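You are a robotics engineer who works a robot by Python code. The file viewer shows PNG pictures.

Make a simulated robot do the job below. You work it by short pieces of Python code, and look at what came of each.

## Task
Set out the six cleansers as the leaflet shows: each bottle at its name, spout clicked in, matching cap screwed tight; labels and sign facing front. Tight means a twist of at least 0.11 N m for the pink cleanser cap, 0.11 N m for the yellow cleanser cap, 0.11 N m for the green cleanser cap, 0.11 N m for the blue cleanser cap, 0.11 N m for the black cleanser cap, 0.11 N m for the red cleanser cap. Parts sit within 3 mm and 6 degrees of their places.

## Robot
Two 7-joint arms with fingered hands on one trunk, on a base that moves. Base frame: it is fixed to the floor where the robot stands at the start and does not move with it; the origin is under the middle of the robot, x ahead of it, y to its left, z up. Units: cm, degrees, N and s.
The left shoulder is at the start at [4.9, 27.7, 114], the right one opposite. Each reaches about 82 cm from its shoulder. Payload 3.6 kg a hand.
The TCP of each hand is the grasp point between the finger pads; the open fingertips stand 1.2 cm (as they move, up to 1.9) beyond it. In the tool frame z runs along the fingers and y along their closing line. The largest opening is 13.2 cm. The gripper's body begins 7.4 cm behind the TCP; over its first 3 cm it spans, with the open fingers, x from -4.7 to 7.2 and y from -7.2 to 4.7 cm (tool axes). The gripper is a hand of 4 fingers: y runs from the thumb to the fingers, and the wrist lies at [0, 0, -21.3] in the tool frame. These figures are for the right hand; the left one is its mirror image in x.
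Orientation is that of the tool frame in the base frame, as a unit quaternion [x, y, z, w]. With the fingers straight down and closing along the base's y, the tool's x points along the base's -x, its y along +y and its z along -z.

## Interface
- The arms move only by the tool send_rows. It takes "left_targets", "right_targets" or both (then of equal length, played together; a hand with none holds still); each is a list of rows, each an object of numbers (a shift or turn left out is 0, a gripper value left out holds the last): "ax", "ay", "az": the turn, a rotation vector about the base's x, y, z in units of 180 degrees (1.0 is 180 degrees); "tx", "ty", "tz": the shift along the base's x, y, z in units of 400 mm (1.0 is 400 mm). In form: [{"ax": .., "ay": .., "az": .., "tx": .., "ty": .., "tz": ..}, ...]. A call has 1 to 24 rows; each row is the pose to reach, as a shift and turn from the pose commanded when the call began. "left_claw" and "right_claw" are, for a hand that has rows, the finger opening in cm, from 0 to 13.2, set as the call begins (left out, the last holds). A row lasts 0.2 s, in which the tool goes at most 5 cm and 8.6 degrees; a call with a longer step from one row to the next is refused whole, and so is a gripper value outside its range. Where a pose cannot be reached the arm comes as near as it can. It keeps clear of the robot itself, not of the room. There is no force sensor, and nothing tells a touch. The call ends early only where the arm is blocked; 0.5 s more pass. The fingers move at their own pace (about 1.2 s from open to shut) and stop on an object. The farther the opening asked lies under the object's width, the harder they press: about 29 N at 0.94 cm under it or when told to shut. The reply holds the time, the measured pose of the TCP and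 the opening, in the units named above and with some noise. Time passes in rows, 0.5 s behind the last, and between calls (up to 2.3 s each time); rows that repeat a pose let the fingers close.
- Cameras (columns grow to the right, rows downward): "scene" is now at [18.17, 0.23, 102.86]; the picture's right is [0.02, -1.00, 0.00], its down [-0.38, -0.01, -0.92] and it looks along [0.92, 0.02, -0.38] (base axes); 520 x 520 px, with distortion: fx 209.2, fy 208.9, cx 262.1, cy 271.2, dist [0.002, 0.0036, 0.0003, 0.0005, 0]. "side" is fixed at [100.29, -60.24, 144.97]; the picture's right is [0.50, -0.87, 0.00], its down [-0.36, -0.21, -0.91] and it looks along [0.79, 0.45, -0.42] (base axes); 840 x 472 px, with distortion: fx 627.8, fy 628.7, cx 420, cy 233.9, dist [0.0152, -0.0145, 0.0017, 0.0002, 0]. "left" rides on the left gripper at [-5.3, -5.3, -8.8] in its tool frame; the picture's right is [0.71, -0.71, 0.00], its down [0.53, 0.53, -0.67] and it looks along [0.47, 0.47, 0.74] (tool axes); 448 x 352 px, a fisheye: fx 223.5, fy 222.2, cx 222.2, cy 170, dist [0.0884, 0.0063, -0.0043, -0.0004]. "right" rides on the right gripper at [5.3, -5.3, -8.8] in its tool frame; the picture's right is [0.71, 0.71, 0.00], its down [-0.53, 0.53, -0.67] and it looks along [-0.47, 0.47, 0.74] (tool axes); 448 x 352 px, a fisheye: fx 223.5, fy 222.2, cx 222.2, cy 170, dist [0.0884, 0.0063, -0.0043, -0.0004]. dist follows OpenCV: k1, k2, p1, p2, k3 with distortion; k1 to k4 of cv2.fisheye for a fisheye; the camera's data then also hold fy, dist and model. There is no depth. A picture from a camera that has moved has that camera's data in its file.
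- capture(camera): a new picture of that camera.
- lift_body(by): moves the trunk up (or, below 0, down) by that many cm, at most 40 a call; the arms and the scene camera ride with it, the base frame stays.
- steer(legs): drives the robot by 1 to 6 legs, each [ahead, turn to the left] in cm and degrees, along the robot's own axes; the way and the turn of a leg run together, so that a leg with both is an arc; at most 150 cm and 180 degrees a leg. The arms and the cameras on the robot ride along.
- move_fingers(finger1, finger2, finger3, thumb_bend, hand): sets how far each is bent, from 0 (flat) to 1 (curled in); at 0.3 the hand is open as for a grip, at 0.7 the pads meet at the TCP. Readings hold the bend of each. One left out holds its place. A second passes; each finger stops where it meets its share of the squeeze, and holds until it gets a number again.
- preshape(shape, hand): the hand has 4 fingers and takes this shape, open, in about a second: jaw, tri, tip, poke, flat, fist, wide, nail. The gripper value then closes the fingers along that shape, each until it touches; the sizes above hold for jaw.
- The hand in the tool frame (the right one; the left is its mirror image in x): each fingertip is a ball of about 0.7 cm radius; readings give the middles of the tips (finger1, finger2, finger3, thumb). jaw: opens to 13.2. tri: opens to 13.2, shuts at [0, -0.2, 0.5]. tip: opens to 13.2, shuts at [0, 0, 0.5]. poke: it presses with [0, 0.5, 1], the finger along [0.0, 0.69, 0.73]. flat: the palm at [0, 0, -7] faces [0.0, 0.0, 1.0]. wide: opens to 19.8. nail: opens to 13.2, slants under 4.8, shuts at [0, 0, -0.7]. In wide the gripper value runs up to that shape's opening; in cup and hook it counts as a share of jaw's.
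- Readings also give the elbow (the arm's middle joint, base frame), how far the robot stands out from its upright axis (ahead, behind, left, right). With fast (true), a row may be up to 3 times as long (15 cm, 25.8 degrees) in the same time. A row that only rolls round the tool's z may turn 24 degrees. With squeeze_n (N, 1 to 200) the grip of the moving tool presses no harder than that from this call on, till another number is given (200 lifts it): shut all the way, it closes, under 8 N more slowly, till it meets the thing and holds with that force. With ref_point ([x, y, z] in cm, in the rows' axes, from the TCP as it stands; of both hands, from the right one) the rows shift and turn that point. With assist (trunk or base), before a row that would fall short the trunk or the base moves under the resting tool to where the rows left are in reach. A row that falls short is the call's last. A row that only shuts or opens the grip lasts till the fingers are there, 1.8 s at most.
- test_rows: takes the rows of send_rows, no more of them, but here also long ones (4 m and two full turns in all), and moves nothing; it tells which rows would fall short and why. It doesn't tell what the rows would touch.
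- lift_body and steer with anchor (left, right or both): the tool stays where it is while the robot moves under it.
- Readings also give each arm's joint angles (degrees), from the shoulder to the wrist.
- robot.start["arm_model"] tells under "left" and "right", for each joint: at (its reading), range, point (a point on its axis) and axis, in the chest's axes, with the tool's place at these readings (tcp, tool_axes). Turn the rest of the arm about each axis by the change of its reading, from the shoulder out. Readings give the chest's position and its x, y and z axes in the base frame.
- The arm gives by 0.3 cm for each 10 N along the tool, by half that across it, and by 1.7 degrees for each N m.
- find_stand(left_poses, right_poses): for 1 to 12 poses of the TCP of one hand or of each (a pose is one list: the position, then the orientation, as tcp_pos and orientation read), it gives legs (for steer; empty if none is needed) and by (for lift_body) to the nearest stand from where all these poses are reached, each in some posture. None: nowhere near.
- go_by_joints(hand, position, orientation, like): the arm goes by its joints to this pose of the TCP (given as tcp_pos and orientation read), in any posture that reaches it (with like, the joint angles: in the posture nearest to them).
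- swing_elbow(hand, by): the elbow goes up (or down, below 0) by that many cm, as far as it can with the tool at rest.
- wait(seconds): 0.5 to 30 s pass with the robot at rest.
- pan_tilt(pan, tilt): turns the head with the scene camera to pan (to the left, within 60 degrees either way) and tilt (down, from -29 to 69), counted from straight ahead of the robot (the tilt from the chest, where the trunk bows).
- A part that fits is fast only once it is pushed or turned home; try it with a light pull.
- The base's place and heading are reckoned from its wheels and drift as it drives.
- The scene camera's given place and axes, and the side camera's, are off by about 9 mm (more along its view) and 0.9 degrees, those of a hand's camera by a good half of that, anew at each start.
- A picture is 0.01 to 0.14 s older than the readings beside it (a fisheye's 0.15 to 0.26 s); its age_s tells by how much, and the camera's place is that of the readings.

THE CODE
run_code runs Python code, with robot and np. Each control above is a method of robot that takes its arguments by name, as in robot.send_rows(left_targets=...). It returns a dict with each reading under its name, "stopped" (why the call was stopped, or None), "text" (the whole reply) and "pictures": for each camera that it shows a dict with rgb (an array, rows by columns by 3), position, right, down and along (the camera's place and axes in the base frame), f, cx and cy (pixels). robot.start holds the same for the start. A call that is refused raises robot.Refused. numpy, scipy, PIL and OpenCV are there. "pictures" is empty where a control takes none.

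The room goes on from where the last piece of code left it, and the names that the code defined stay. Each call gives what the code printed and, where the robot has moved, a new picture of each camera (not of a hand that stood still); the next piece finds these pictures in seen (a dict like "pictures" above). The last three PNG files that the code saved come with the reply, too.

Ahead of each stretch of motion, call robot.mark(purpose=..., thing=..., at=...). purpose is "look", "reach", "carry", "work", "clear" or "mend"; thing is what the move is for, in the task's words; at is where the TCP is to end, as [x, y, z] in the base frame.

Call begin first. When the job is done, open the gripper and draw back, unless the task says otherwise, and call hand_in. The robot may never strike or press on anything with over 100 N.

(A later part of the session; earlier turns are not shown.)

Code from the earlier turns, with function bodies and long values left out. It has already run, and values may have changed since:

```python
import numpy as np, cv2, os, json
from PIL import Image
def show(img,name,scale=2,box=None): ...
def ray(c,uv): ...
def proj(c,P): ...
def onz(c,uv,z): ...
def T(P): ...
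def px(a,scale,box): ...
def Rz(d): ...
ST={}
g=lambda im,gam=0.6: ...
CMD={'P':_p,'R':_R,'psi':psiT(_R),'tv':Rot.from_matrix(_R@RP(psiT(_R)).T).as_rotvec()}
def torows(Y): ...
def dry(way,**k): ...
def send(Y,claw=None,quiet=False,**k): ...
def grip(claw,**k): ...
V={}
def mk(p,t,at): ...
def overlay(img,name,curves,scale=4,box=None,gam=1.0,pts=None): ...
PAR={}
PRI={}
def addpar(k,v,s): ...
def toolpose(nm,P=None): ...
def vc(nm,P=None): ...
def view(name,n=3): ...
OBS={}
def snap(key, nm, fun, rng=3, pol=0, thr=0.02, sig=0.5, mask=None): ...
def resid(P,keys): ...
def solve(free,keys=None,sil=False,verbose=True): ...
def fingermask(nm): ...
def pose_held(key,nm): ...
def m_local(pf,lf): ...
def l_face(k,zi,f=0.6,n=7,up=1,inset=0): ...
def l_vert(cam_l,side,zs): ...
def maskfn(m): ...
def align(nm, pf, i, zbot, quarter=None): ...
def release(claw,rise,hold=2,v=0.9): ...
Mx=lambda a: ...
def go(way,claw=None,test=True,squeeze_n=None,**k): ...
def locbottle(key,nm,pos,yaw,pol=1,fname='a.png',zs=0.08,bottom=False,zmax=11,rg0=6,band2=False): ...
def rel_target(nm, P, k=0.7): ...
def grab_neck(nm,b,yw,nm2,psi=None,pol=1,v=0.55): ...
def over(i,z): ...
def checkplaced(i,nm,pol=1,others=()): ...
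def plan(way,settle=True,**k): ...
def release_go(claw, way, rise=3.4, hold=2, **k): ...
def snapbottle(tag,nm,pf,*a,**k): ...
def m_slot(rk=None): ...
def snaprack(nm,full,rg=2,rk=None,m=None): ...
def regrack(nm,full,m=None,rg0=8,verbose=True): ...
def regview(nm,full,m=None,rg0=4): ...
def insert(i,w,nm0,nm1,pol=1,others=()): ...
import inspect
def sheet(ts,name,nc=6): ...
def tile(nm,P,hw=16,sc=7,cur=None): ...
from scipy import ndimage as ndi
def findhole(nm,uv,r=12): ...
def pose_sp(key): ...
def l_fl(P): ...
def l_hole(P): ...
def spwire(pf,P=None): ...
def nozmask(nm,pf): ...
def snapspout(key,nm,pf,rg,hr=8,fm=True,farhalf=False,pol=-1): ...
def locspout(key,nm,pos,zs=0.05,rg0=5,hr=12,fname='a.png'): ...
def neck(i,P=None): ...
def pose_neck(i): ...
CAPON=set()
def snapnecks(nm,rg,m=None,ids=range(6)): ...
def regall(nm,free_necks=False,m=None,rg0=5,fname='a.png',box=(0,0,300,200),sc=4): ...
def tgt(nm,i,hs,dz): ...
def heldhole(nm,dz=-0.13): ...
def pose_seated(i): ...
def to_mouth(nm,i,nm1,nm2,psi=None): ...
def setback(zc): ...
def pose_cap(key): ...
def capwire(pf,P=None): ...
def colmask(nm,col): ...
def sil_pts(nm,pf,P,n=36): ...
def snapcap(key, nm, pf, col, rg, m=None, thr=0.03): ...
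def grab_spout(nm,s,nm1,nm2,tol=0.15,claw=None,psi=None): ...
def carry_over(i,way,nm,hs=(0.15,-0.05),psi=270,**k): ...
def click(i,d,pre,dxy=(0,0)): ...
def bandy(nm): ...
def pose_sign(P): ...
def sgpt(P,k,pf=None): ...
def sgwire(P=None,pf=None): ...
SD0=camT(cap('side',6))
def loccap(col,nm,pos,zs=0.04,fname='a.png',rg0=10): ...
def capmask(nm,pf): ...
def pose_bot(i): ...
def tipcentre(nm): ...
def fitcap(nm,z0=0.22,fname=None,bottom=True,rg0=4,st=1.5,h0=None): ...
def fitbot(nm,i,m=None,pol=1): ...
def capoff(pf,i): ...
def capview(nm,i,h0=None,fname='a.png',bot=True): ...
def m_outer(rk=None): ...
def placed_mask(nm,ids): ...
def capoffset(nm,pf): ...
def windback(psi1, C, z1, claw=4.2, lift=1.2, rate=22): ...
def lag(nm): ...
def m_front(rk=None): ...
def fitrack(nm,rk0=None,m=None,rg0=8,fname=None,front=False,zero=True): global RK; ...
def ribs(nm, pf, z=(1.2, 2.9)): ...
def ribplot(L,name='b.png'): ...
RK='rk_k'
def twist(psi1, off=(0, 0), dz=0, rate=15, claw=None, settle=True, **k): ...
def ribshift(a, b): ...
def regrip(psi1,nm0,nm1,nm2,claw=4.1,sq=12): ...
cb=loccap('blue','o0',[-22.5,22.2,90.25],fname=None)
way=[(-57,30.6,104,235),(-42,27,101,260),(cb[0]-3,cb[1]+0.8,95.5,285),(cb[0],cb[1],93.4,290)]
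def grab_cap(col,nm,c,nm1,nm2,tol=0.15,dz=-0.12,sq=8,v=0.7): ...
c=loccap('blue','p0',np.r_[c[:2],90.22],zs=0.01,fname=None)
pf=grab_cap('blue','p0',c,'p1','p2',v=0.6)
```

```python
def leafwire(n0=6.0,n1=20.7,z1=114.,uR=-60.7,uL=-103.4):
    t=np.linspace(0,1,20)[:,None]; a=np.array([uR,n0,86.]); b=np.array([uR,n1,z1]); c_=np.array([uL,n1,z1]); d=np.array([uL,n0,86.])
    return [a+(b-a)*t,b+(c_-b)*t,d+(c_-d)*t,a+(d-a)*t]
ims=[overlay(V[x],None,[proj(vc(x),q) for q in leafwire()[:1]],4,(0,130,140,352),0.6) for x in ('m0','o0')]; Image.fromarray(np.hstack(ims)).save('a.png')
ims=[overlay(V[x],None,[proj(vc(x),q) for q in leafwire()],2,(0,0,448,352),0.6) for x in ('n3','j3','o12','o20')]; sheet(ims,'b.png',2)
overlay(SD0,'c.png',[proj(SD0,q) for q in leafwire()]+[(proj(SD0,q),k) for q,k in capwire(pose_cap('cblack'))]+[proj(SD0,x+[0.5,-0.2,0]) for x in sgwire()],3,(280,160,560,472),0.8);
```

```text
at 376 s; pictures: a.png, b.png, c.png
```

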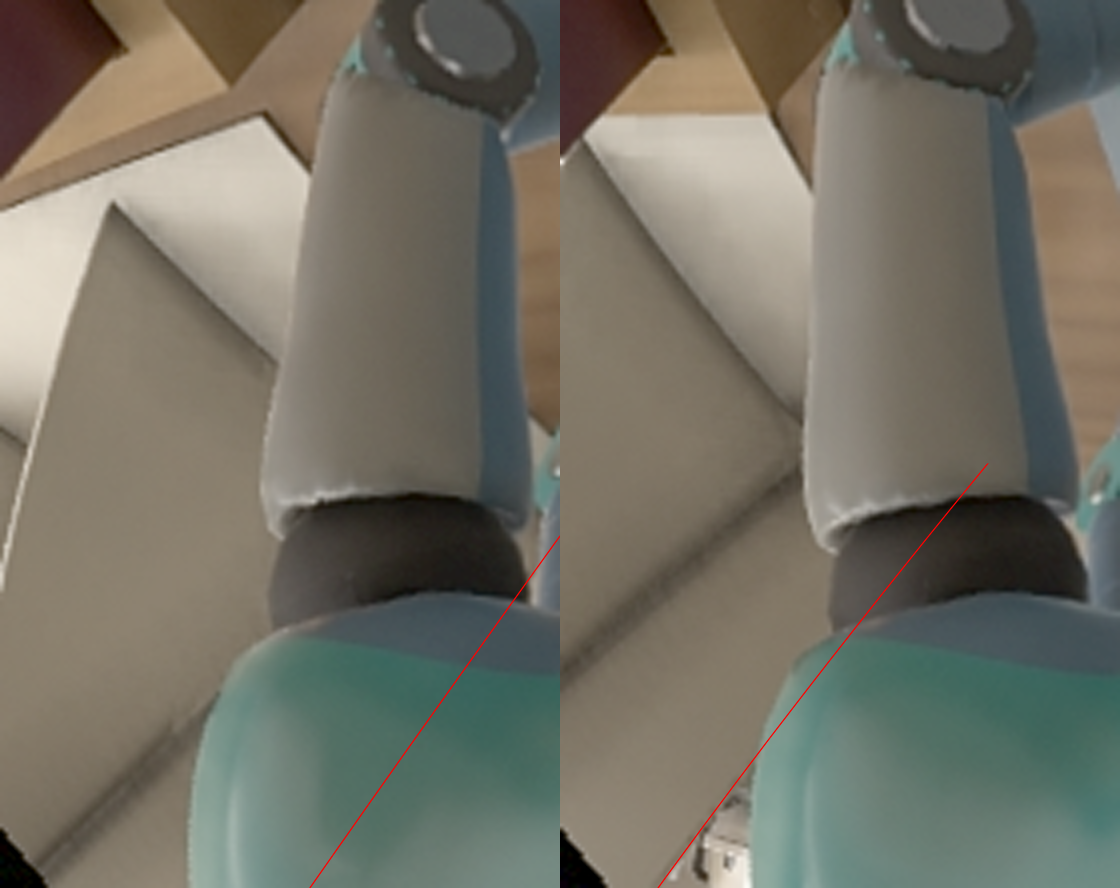

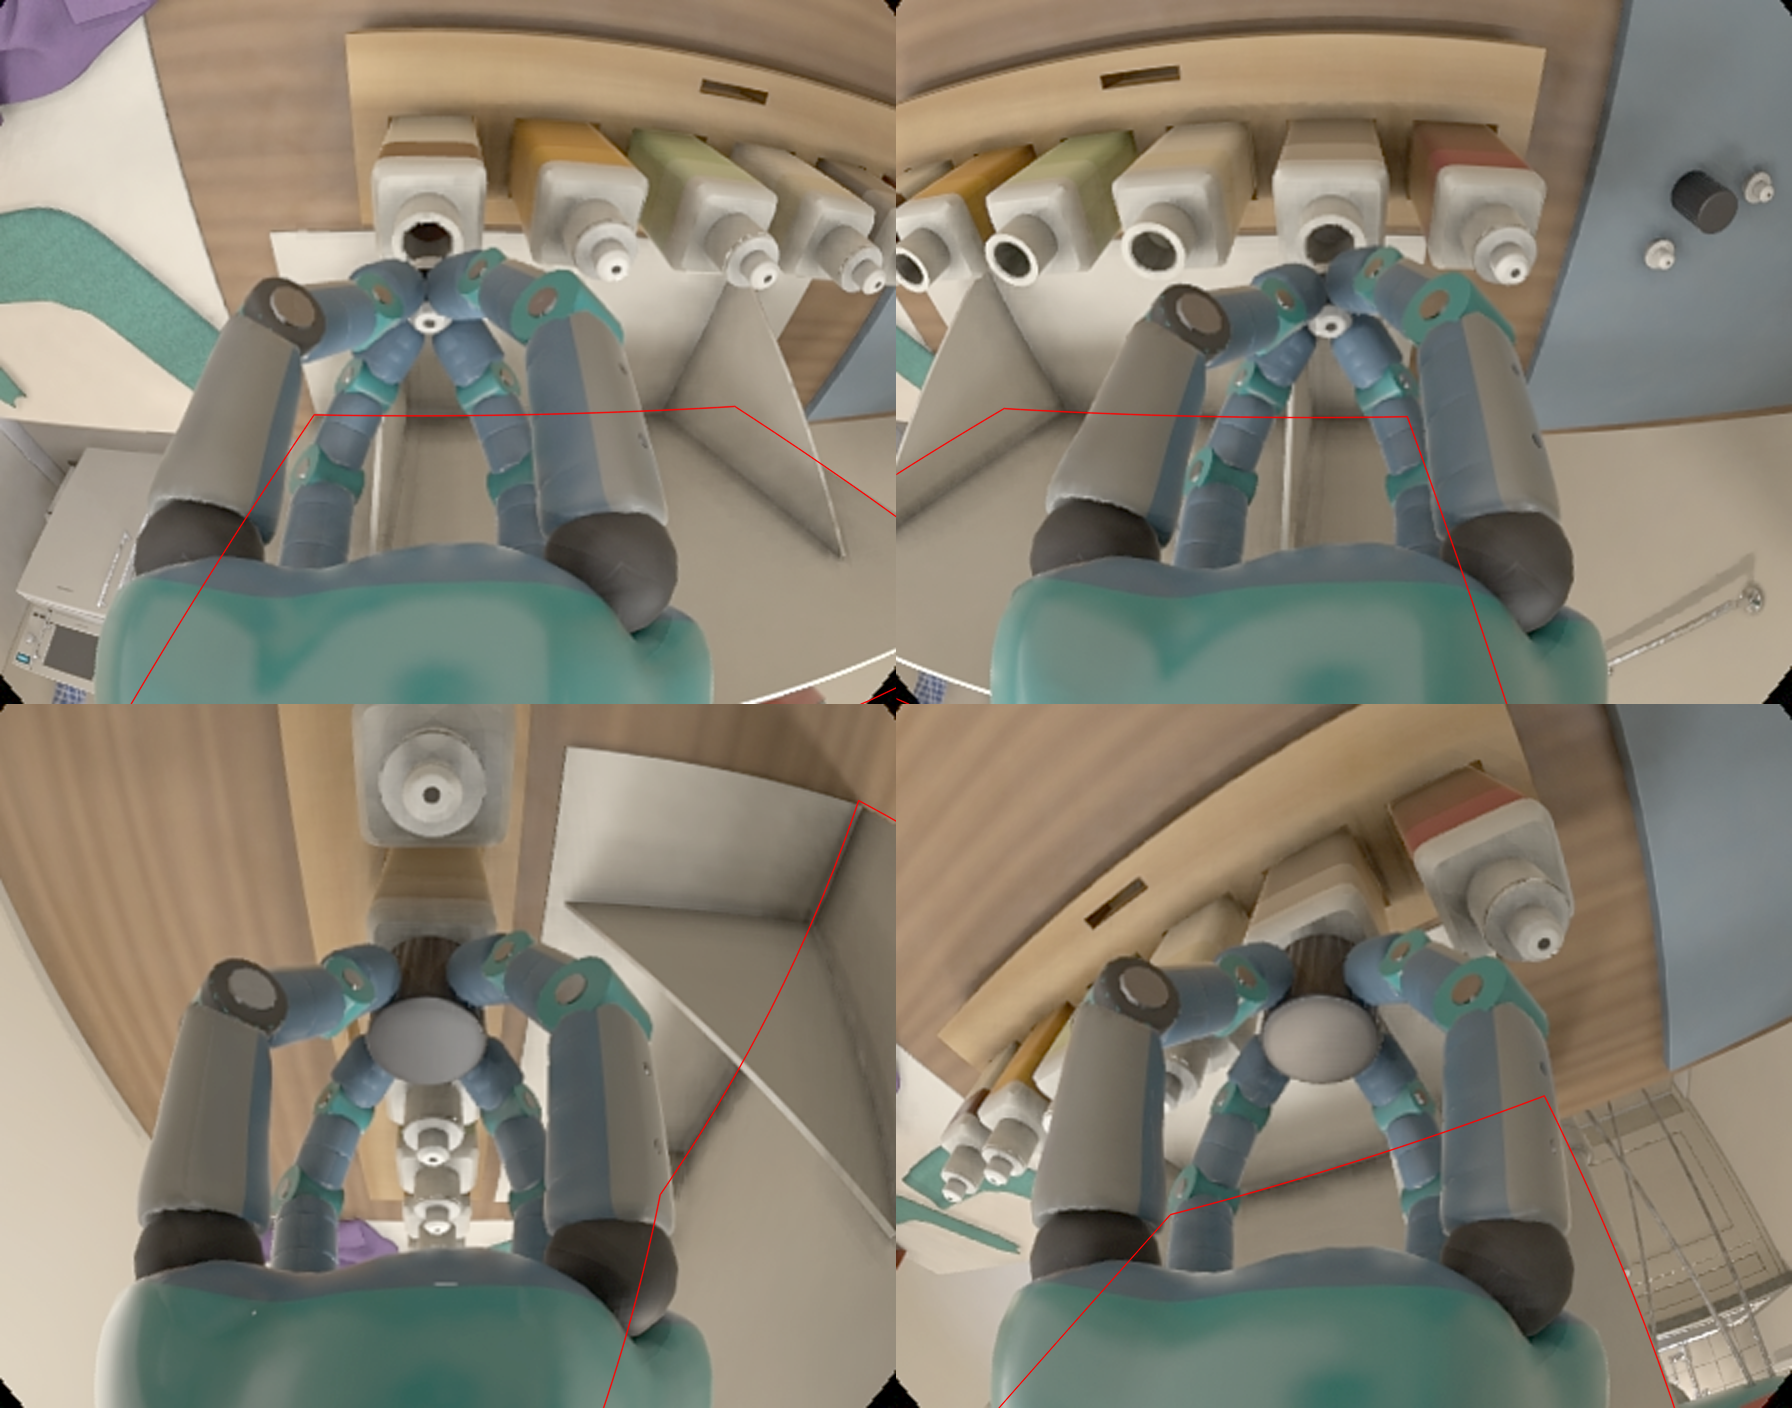

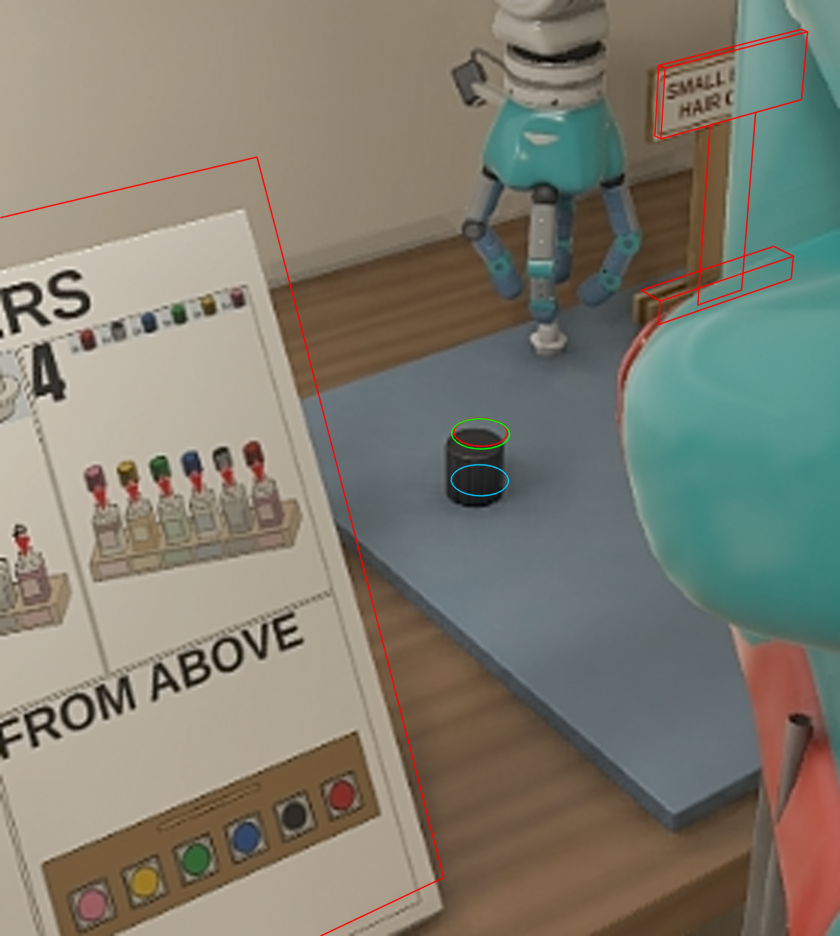

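```python
def brightline(nm,xs,y0,y1):
    im=ndi.gaussian_filter(V[nm]['rgb'].astype(float).mean(2),0.6); return np.array([[x,y0+np.argmax(im[y0:y1,x])] for x in xs],float)
e1=brightline('n3',range(385,440,8),320,351); e2=brightline('j3',range(5,42,6),322,351); print(e1.tolist(),e2.tolist())
for nm,e in (('n3',e1),('j3',e2)):
    c=vc(nm); d=ray(c,e); o=c['position']
    for n1 in (19,20,21): t=(n1-o[1])/d[:,1]; print(nm,n1,(o[2]+t*d[:,2]).round(1))
# side camera: corner ray, with the picture's offset taken from the black cap and the sign
uv=px([245,209],3,(280,160))+[2.2,-2.2]; d=ray(SD0,uv); o=SD0['position']
for n1 in (18,19,20,21): print(o+d*(n1-o[1])/d[1])
uv=px([441,910],3,(280,160))+[1.7,-3.3]; print(onz(SD0,uv,86.0))
c=vc('o20'); d=ray(c,px([[1583-896,1140-704],[1630-896,1270-704],[1668-896,1385-704]],2,(0,0))); o=c['position']; print([(o+x*(-60.7-o[0])/x[0]).round(1) for x in d])
```

```text
[[385.0, 348.0], [393.0, 345.0], [401.0, 343.0], [409.0, 340.0], [417.0, 337.0], [425.0, 334.0], [433.0, 331.0]] [[5.0, 331.0], [11.0, 333.0], [17.0, 336.0], [23.0, 338.0], [29.0, 340.0], [35.0, 342.0], [41.0, 344.0]]
n3 19 [112.5 112.5 112.5 112.5 112.5 112.5 112.5]
n3 20 [112.5 112.4 112.5 112.5 112.5 112.5 112.5]
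n3 21 [112.5 112.4 112.5 112.5 112.5 112.5 112.5]
j3 19 [112.4 112.4 112.4 112.4 112.4 112.4 112.4]
j3 20 [112.4 112.3 112.4 112.4 112.4 112.4 112.4]
j3 21 [112.4 112.3 112.4 112.4 112.4 112.4 112.4]
[-62.39  18.   113.3 ]
[-61.88  19.   112.79]
[-61.38  20.   112.29]
[-60.87  21.   111.79]
[-61.31   4.83  86.  ]
[array([-60.7,  20.2,  99.4]), array([-60.7,  18.5, 104.7]), array([-60.7,  18.7, 109.1])]
at 376 s; pictures: none, as the robot has not moved
```

```python
P=CMD['P']; p=neck(3); mk('carry','blue cleanser cap',(p[0],p[1],100.6))
way=[(P[0],P[1],P[2]+2,290),(P[0]-2,P[1]+0.8,95,290),(-38,27,101.5,310),(-53,31,105.8,355),(-67,31.3,105.7,400),(p[0],p[1],104.0,418)]
print(dry(way,v=3.3,vs=0.7))
go(way,v=3.3,vs=0.7)
view('p3',5); show(g(V['p3']['rgb'],0.7),'a.png',6,(120,20,320,200))
```

```text
every row is in reach
rows 25
t 382.4 tcp [-72.87  31.19 103.82] psi 57.7 err [ 0.12  0.16 -0.18] [-0.2  0.3 -0.3] w 2.74 elbow [-45.  24. 127.] q [36, 69, -37, 93, -104, 89, -112]
at 382 s; pictures: scene, right, side, a.png
```

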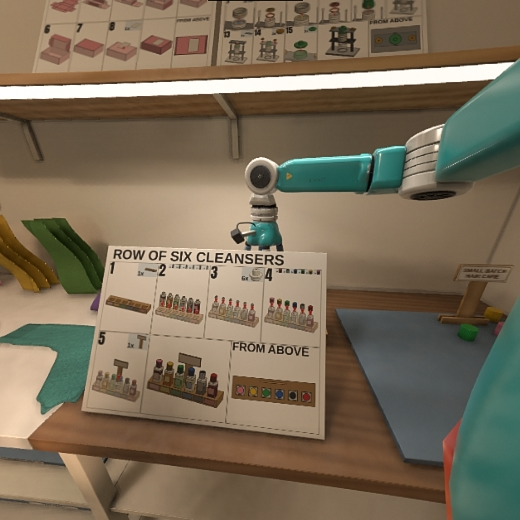

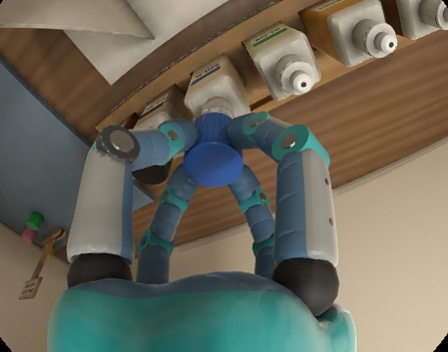

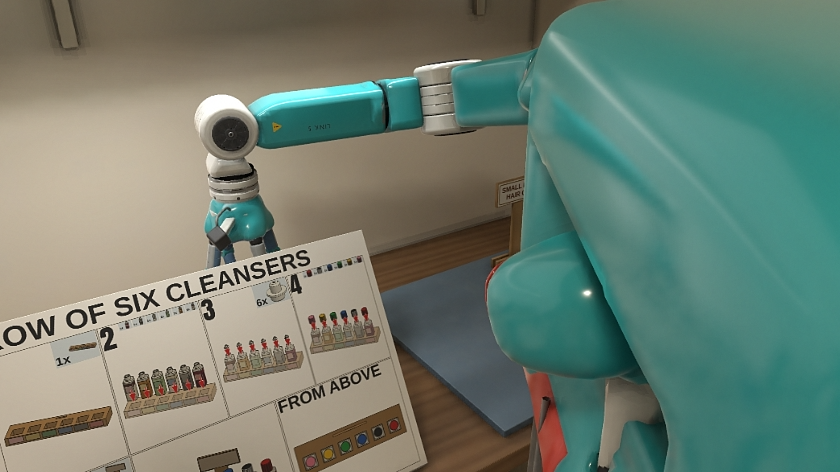

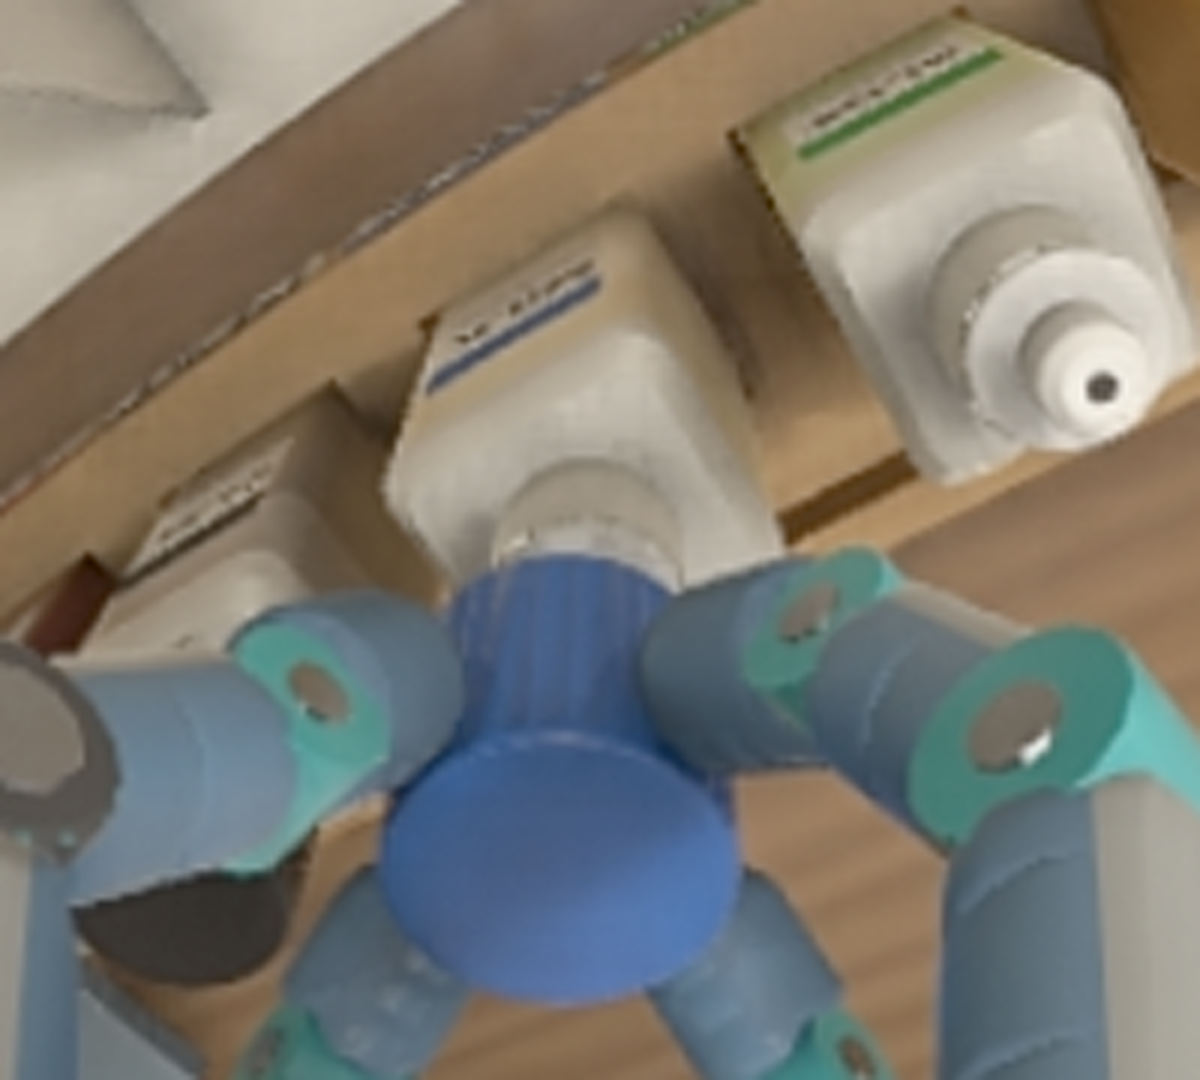

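```python
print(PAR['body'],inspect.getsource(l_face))
addpar('nb',[1.2,1.75],[.03,.3])
def l_nbase(cl):
    a=np.arctan2(cl[1],cl[0])+np.radians(np.linspace(-55,55,13)); O=np.c_[np.cos(a),np.sin(a),0*a]; Tn=np.c_[-np.sin(a),np.cos(a),0*a]
    return lambda P:(O*P['nb'][0]-[0,0,P['nb'][1]],O,Tn)
class chan:
    def __init__(s,nm,im): s.nm=nm; s.im=im
    def __enter__(s): s.k=V[s.nm]['rgb']; V[s.nm]['rgb']=np.repeat(s.im[...,None],3,2)
    def __exit__(s,*a): V[s.nm]['rgb']=s.k
def snapbot(nm,i,rg,m):
    pf=pose_bot(i); c=vc(nm); p,R=pf(PAR); cl=R.T@(c['position']-p); mf=maskfn(m)
    for k in [k for k in OBS if k[0]==nm and k[1].startswith('t.')]: del OBS[k]
    with chan(nm,V[nm]['rgb'][...,2]):
        for k in range(4):
            if (Rz(-90*k)@cl)[0]>3.5: snap('t.b%d'%k,nm,m_local(pf,l_face(k,1)),rg,1,thr=.012,mask=mf)
    for side in(-1,1): snap('t.v%d'%side,nm,m_local(pf,l_vert(cl,side,np.linspace(2.4,8.5,12))),rg,0,thr=.015,mask=mf)
    snap('t.n',nm,m_local(pf,l_nbase(cl)),min(rg,2.5),+1,thr=.012,mask=mf,sig=0.6)
    return [k for k in OBS if k[0]==nm and k[1].startswith('t.')]
def fitbot(nm,i,m=None,free=(),rg0=3.5):
    PRI['N%d'%i][1][:]=[.2,.2,.03]
    if m is None: m=fingermask(nm)|capmask(nm,pose_held('h_'+nm,nm))
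    for rg in (rg0,2,1.5):
        ks=snapbot(nm,i,rg,m); solve(['N%d'%i,'Y%d'%i]+list(free),ks,verbose=False)
    print('N',i,PAR['N%d'%i],PAR['Y%d'%i],[(k[1],len(r),round(float(np.sqrt(np.mean(r**2)))*OBS[k][4],1)) for k,r in zip(ks,resid(PAR,ks)) if len(r)])
PAR['N4'][:]=[-.07,0,0]
for x in ('o3','o4'): fitbot(x,4,free=['nb']); print(PAR['nb'])
def snapholes(nm,m,r=6):
    c=vc(nm)
    for i in range(6):
        OBS.pop((nm,'q%d'%i),None)
        if i in CAPON: continue
        f=m_local(pose_seated(i),l_hole); X=f(PAR)[0][0]; uv=proj(c,X); dist=np.linalg.norm(X-c['position'])
        if (X-c['position'])@c['along']>0 and 8<uv[0]<440 and 8<uv[1]<260 and dist<24 and not m[int(uv[1])-4:int(uv[1])+5,int(uv[0])-4:int(uv[0])+5].any():
            im=ndi.gaussian_filter(c['rgb'].astype(float).mean(2),0.6); rr=max(2.5,52/dist); yy,xx=np.mgrid[-6:7,-6:7]; ring=np.abs(np.hypot(xx,yy)-rr)<0.6
            x0,y0=int(round(uv[0])),int(round(uv[1])); pad=np.pad(im,20,mode='edge'); s_=pad[y0+20-r-7:y0+20+r+8,x0+20-r-7:x0+20+r+8]
            sc_=(ndi.percentile_filter(s_,25,footprint=ring)-s_)[7:-7,7:-7]; j,k=np.unravel_index(sc_.argmax(),sc_.shape)
            if sc_.max()<35: continue
            w_=s_[j+4:j+11,k+4:k+11]; w_=np.clip(w_.min()+0.6*sc_.max()-w_,0,None); cy,cx=ndi.center_of_mass(w_)
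            OBS[(nm,'q%d'%i)]=(nm,lambda P,f=f:f(P)[0],np.array([[x0-r+k-3+cx,y0-r+j-3+cy]]),None,1.0)
def regall(nm,free_necks=False,m=None,rg0=5,fname='a.png',box=(0,0,448,200),sc=3):
    PRI['v_'+nm][1][:]=[.2,.2,.15,.15,.15,.3]; m=fingermask(nm)|(0 if m is None else m); front=vc(nm)['position'][1]<PAR[RK][1]+2
    for rg in (rg0,2.5,1.5):
        snaprack(nm,range(6),rg,m=m); snapholes(nm,m,7 if rg>3 else 4); 
        if front: snap('front',nm,m_front(),rg,-1,thr=0.012,sig=1.0,mask=maskfn(m|placed_mask(nm,range(6))))
        ks=[k for k in OBS if k[0]==nm and (k[1] in('outer','slot','front') or k[1][0]=='q')]; solve(['v_'+nm],ks,verbose=False)
    print(nm,'view',PAR['v_'+nm],[(k[1],len(r),round(float(np.sqrt(np.mean(r**2)))*OBS[k][4],1)) for k,r in zip(ks,resid(PAR,ks)) if len(r)])
def showo(nm,name,sc=4,box=(100,0,420,200)):
    c=vc(nm); cur=[];pts=[]
    for k,(n_,f,q,nr,sg) in OBS.items():
        if n_==nm and len(q):
            pts+=list(q)
            for j,p in enumerate(proj(c,f(PAR))): t=np.array([nr[j][1],-nr[j][0]]) if nr is not None else np.array([1,0.]); cur.append(np.array([p-t,p+t]))
    overlay(c,name,cur,sc,box,0.65,pts)
PRI['N3'][0][:]=0; pf=fitcap('p3',z0=0.3); regall('p3',m=capmask('p3',pf)); fitbot('p3',3); b=capoff(pf,3); showo('p3','a.png')
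```

```text
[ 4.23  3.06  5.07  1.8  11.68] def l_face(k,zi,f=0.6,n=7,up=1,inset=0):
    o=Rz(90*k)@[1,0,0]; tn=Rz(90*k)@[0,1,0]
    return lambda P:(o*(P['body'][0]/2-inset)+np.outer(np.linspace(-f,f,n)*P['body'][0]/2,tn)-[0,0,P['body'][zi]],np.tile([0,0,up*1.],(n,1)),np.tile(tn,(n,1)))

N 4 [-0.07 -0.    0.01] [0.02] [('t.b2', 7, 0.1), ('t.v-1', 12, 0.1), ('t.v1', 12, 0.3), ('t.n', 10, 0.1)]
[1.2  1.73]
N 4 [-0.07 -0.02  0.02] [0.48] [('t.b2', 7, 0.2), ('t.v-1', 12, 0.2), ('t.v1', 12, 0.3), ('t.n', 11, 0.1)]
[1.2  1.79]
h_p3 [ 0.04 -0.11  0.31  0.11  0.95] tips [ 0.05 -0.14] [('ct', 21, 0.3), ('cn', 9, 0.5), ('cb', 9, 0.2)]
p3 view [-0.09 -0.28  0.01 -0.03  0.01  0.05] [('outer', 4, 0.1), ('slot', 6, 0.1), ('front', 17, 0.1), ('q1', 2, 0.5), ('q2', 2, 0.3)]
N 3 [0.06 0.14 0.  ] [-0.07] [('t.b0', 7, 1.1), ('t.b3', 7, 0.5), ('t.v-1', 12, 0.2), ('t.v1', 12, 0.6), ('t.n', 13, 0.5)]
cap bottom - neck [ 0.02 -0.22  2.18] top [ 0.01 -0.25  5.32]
at 382 s; pictures: a.png
```

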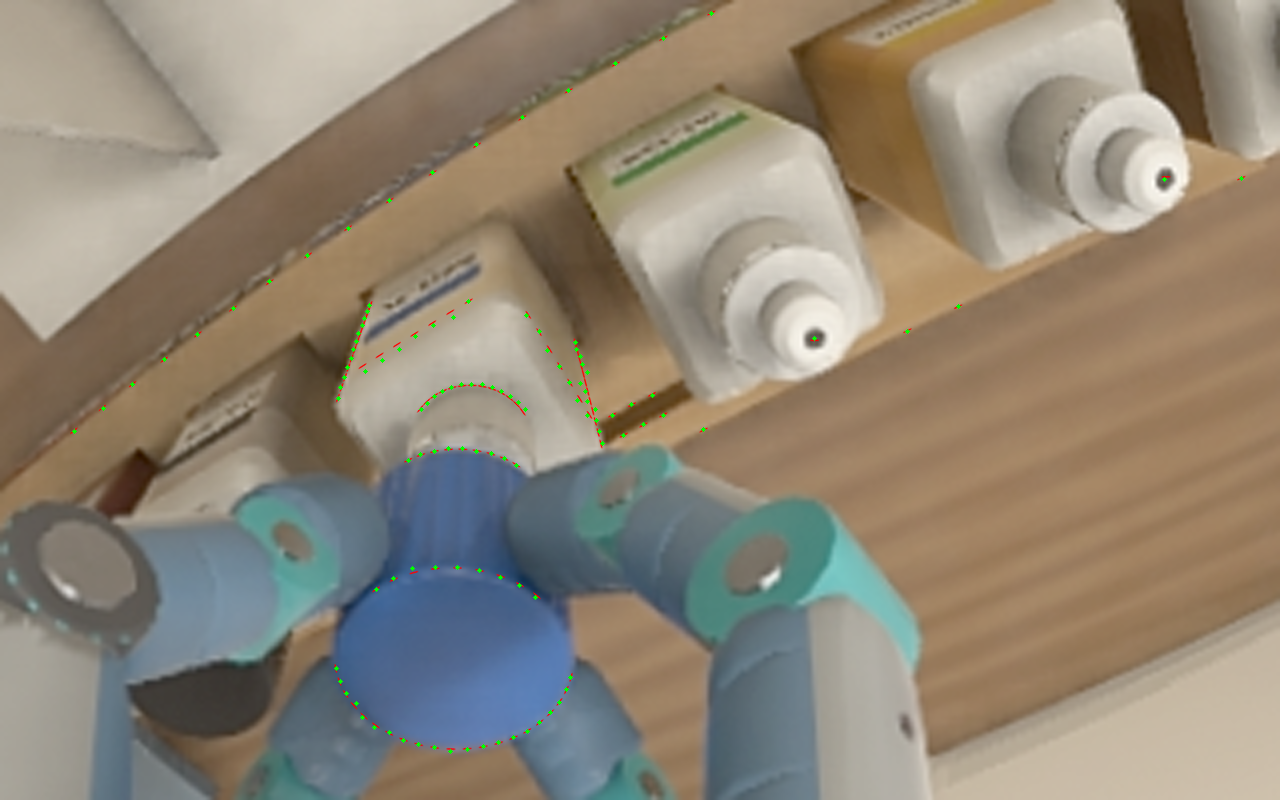

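```python
PAR['nb'][:]=[1.2,1.76]
def fitbot(nm,i,m=None,free=(),rg0=3.5):
    PRI['N%d'%i][1][:]=[.15,.15,.03]; PRI['N%d'%i][0][:]=0
    if m is None: m=fingermask(nm)|capmask(nm,pose_held('h_'+nm,nm))
    for rg in (rg0,2,1.5):
        ks=snapbot(nm,i,rg,m)
        for k in ks: OBS[k]=OBS[k][:4]+({'b':1.5,'v':0.8,'n':0.5}[k[1][2]],)
        solve(['N%d'%i,'Y%d'%i]+list(free),ks,verbose=False)
    print('N',i,PAR['N%d'%i],PAR['Y%d'%i],[(k[1],len(r),round(float(np.sqrt(np.mean(r**2)))*OBS[k][4],1)) for k,r in zip(ks,resid(PAR,ks)) if len(r)])
fitbot('p3',3); b=capoff(pf,3)
def capview(nm,i,h0=None,fname='a.png',bot=True):
    view(nm,4); pf=fitcap(nm,z0=0.3,h0=h0); regall(nm,m=capmask(nm,pf))
    if bot: fitbot(nm,i)
    if fname: showo(nm,fname,6,(130,30,330,200))
    return pf,capoff(pf,i)
def cap_to_mouth(b,i,nm):
    P=CMD['P']; t=P-b+[0,0,0.55]; psi=CMD['psi']; tv=CMD['tv']
    go([(t[0],t[1],t[2]+0.8,psi,tv),(t[0],t[1],t[2],psi,tv)],v=0.5,w=2); return capview(nm,i)
pf,b=cap_to_mouth(b,3,'p4')
```

```text
N 3 [0.03 0.13 0.  ] [-0.79] [('t.b0', 7, 1.2), ('t.b3', 7, 0.8), ('t.v-1', 12, 0.3), ('t.v1', 12, 0.6), ('t.n', 13, 0.3)]
cap bottom - neck [ 0.06 -0.21  2.18] top [ 0.04 -0.24  5.33]
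rows 6
t 384.1 tcp [-73.14  31.38 102.39] psi 57.7 err [-0.09  0.15  0.02] [-0.2  0.3 -0.3] w 2.74 elbow [-45.  24. 126.] q [36, 68, -38, 91, -105, 87, -113] 
h_p4 [ 0.04 -0.1   0.32  0.11  0.92] tips [ 0.05 -0.14] [('ct', 21, 0.3), ('cn', 9, 0.2), ('cb', 9, 0.1)]
p4 view [-0.07 -0.31 -0.04 -0.02 -0.01  0.1 ] [('outer', 1, 0.1), ('slot', 6, 0.4), ('front', 15, 0.2), ('q1', 2, 0.5), ('q2', 2, 0.2)]
N 3 [ 0.07  0.13 -0.  ] [-0.84] [('t.b0', 7, 1.1), ('t.b3', 7, 1.1), ('t.v-1', 12, 0.2), ('t.v1', 10, 0.7), ('t.n', 13, 0.2)]
cap bottom - neck [-0.16 -0.02  0.66] top [-0.18 -0.05  3.81]
at 384 s; pictures: scene, right, side, a.png
```

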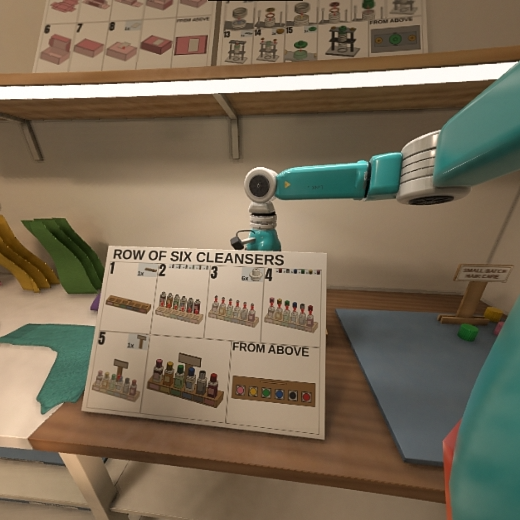

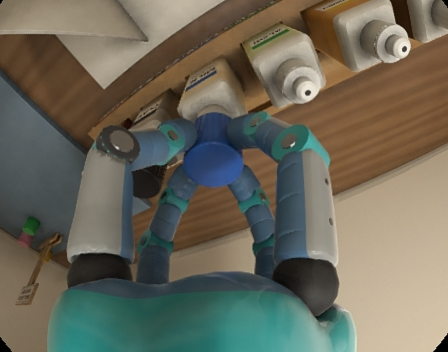

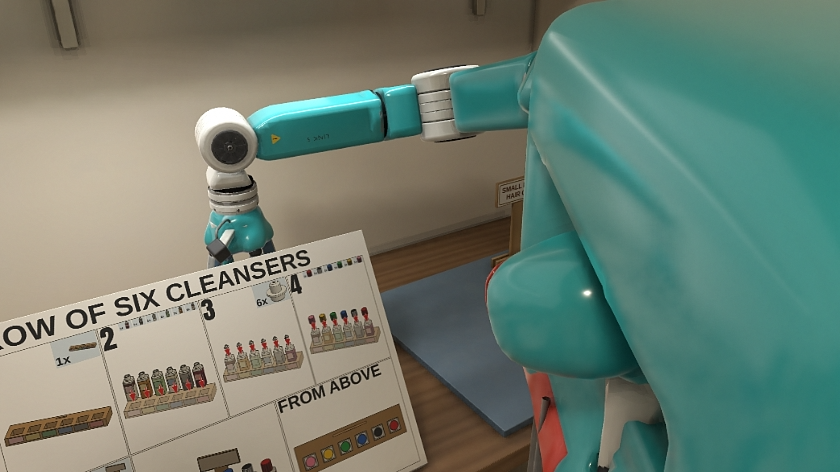

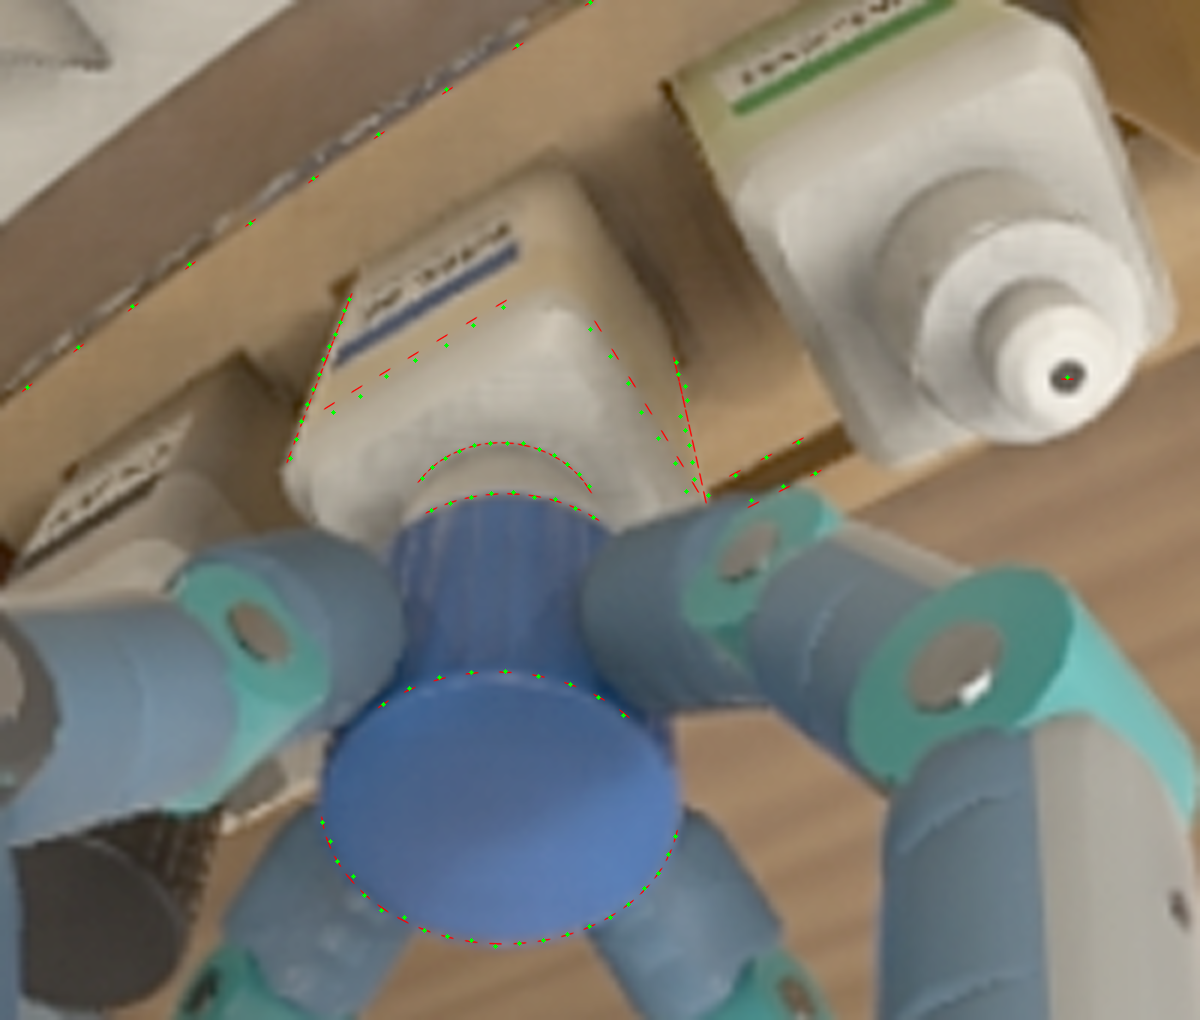

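```python
def cap_on(b,i,nm,zb=-0.72):
    P=CMD['P']; psi=CMD['psi']; tv=CMD['tv']; x,y=P[:2]-b[:2]
    go([(x,y,P[2]-min(0.25,max(0.05,b[2]-0.4)),psi,tv),(x,y,P[2]-b[2]+zb,psi,tv)],v=0.33,w=2)
    view(nm,4); pf=fitcap(nm,z0=0.3); regall(nm,m=capmask(nm,pf)); showo(nm,'a.png',6,(130,30,330,200)); return pf,capoff(pf,i)
pf,b=cap_on(b,3,'p5')
```

```text
rows 7
t 386.0 tcp [-72.99  31.46 100.79] psi 57.8 err [-0.1   0.21 -0.2 ] [-0.1  0.2 -0.2] w 2.75 elbow [-45.  24. 125.] q [35, 67, -39, 90, -106, 86, -114] 
h_p5 [ 0.03 -0.12  0.3   0.46  1.02] tips [ 0.05 -0.14] [('ct', 21, 0.4), ('cn', 9, 0.2), ('cb', 9, 0.1)]
p5 view [-0.01 -0.32 -0.03 -0.02 -0.01  0.08] [('outer', 1, 0.0), ('slot', 2, 0.2), ('front', 15, 0.1), ('q1', 2, 0.5), ('q2', 2, 0.3)]
cap bottom - neck [ 0.04  0.05 -0.86] top [0.01 0.02 2.28]
at 386 s; pictures: scene, right, side, a.png
```

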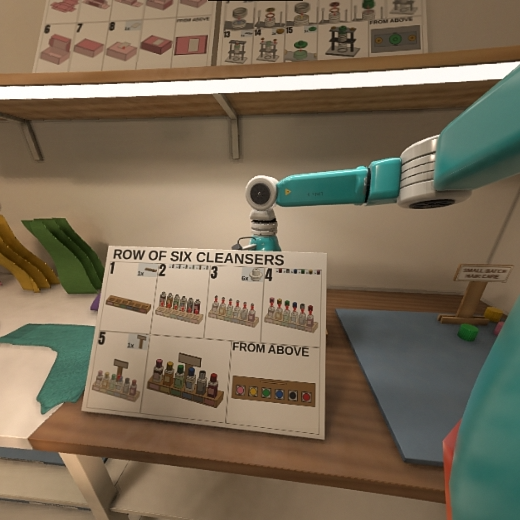

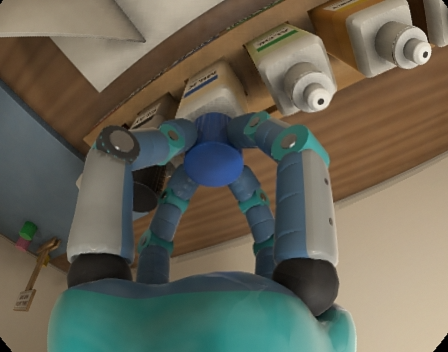

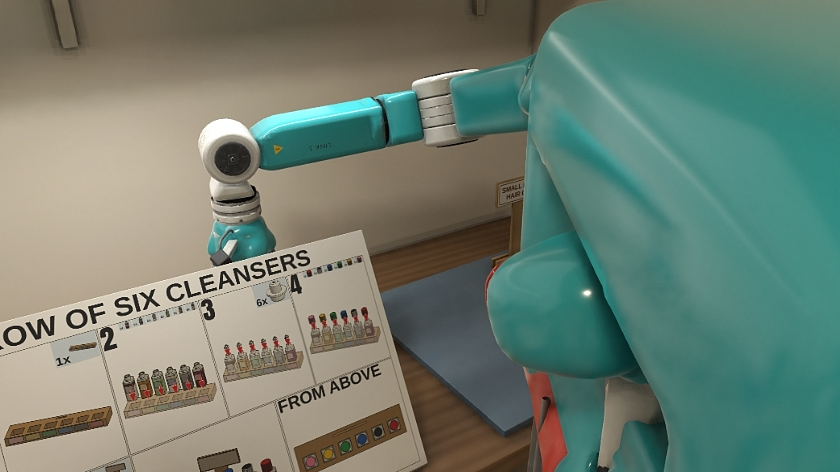

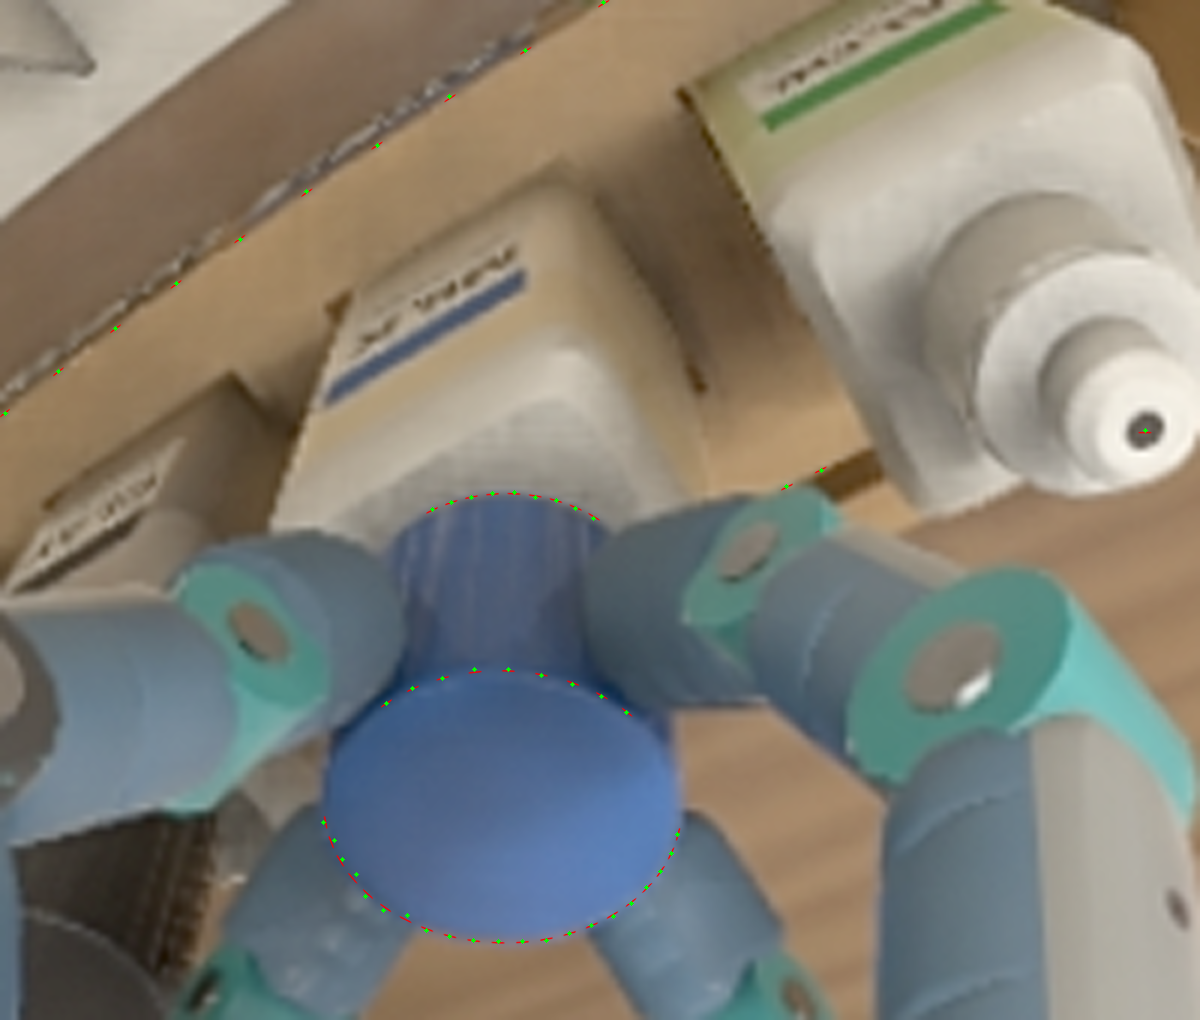

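```python
def twist(psi1,off=(0,0),dz=0,rate=15,claw=None,settle=True,pre=0,**k):
    # turn about the axis of the cap, which lies at off (table frame, now) from the TCP
    P=CMD['P'].copy()+[0,0,pre]; p0=CMD['psi']; D=abs(psi1-p0); tail=[0.55,0.22,0.06,0.01] if settle else [0.5]
    n=max(0,int(np.ceil(D/rate-0.5-sum(tail)))); w_=np.r_[[0.0,0.02] if pre else [],0.5,np.ones(n),tail]; s=np.cumsum(w_)/w_.sum()
    o=np.r_[off[:2],0]; Y=np.array([np.r_[P+o-Rz((psi1-p0)*a)@o+[0,0,dz*a],p0+(psi1-p0)*a,CMD['tv']] for a in s])
    t=robot.test_rows(right_targets=torows(Y[:24]))['text'].split('\n')[0]
    if not t.startswith('every'): raise RuntimeError(t)
    print('rows',len(Y)); return send(Y,claw,**k)
mk('work','blue cleanser cap',CMD['P'])
twist(136,capoffset('p5',pf),dz=-0.22,pre=-0.93-b[2]-0.17,rate=17)
view('p6',6); pf=fitcap('p6',z0=0.35); lag('p6'); regall('p6',m=capmask('p6',pf)); capoff(pf,3); showo('p6','a.png',4,(60,0,400,230))
```

```text
rows 23
t 391.1 tcp [-72.91  31.57 100.51] psi 136.2 err [ 0.03  0.17 -0.02] [-0.4 -0.   0.2] w 2.8 elbow [-48.  19. 116.] q [25, 47, -9, 89, -129, 106, 157] 
h_p6 [ 0.01 -0.13  0.36 -0.11  0.55] tips [ 0.03 -0.16] [('ct', 21, 0.3), ('cn', 9, 0.2), ('cb', 9, 0.1)]
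p6 lag deg [-0.26  0.12  0.48] [-0.41 -0.02  0.2 ] pos err [ 0.04  0.17 -0.05] z 100.48 tips [[2.14, -0.03, 0.49], [-0.06, 2.06, 0.5], [-1.87, 0.0, 0.49], [0.05, -1.88, 0.52]] 2.8
p6 view [-0.   -0.34 -0.05 -0.04  0.01 -0.08] [('outer', 2, 0.1), ('front', 11, 0.1)]
cap bottom - neck [-0.1  -0.03 -1.16] top [-0.07 -0.03  1.98]
at 391 s; pictures: scene, right, side, a.png
```

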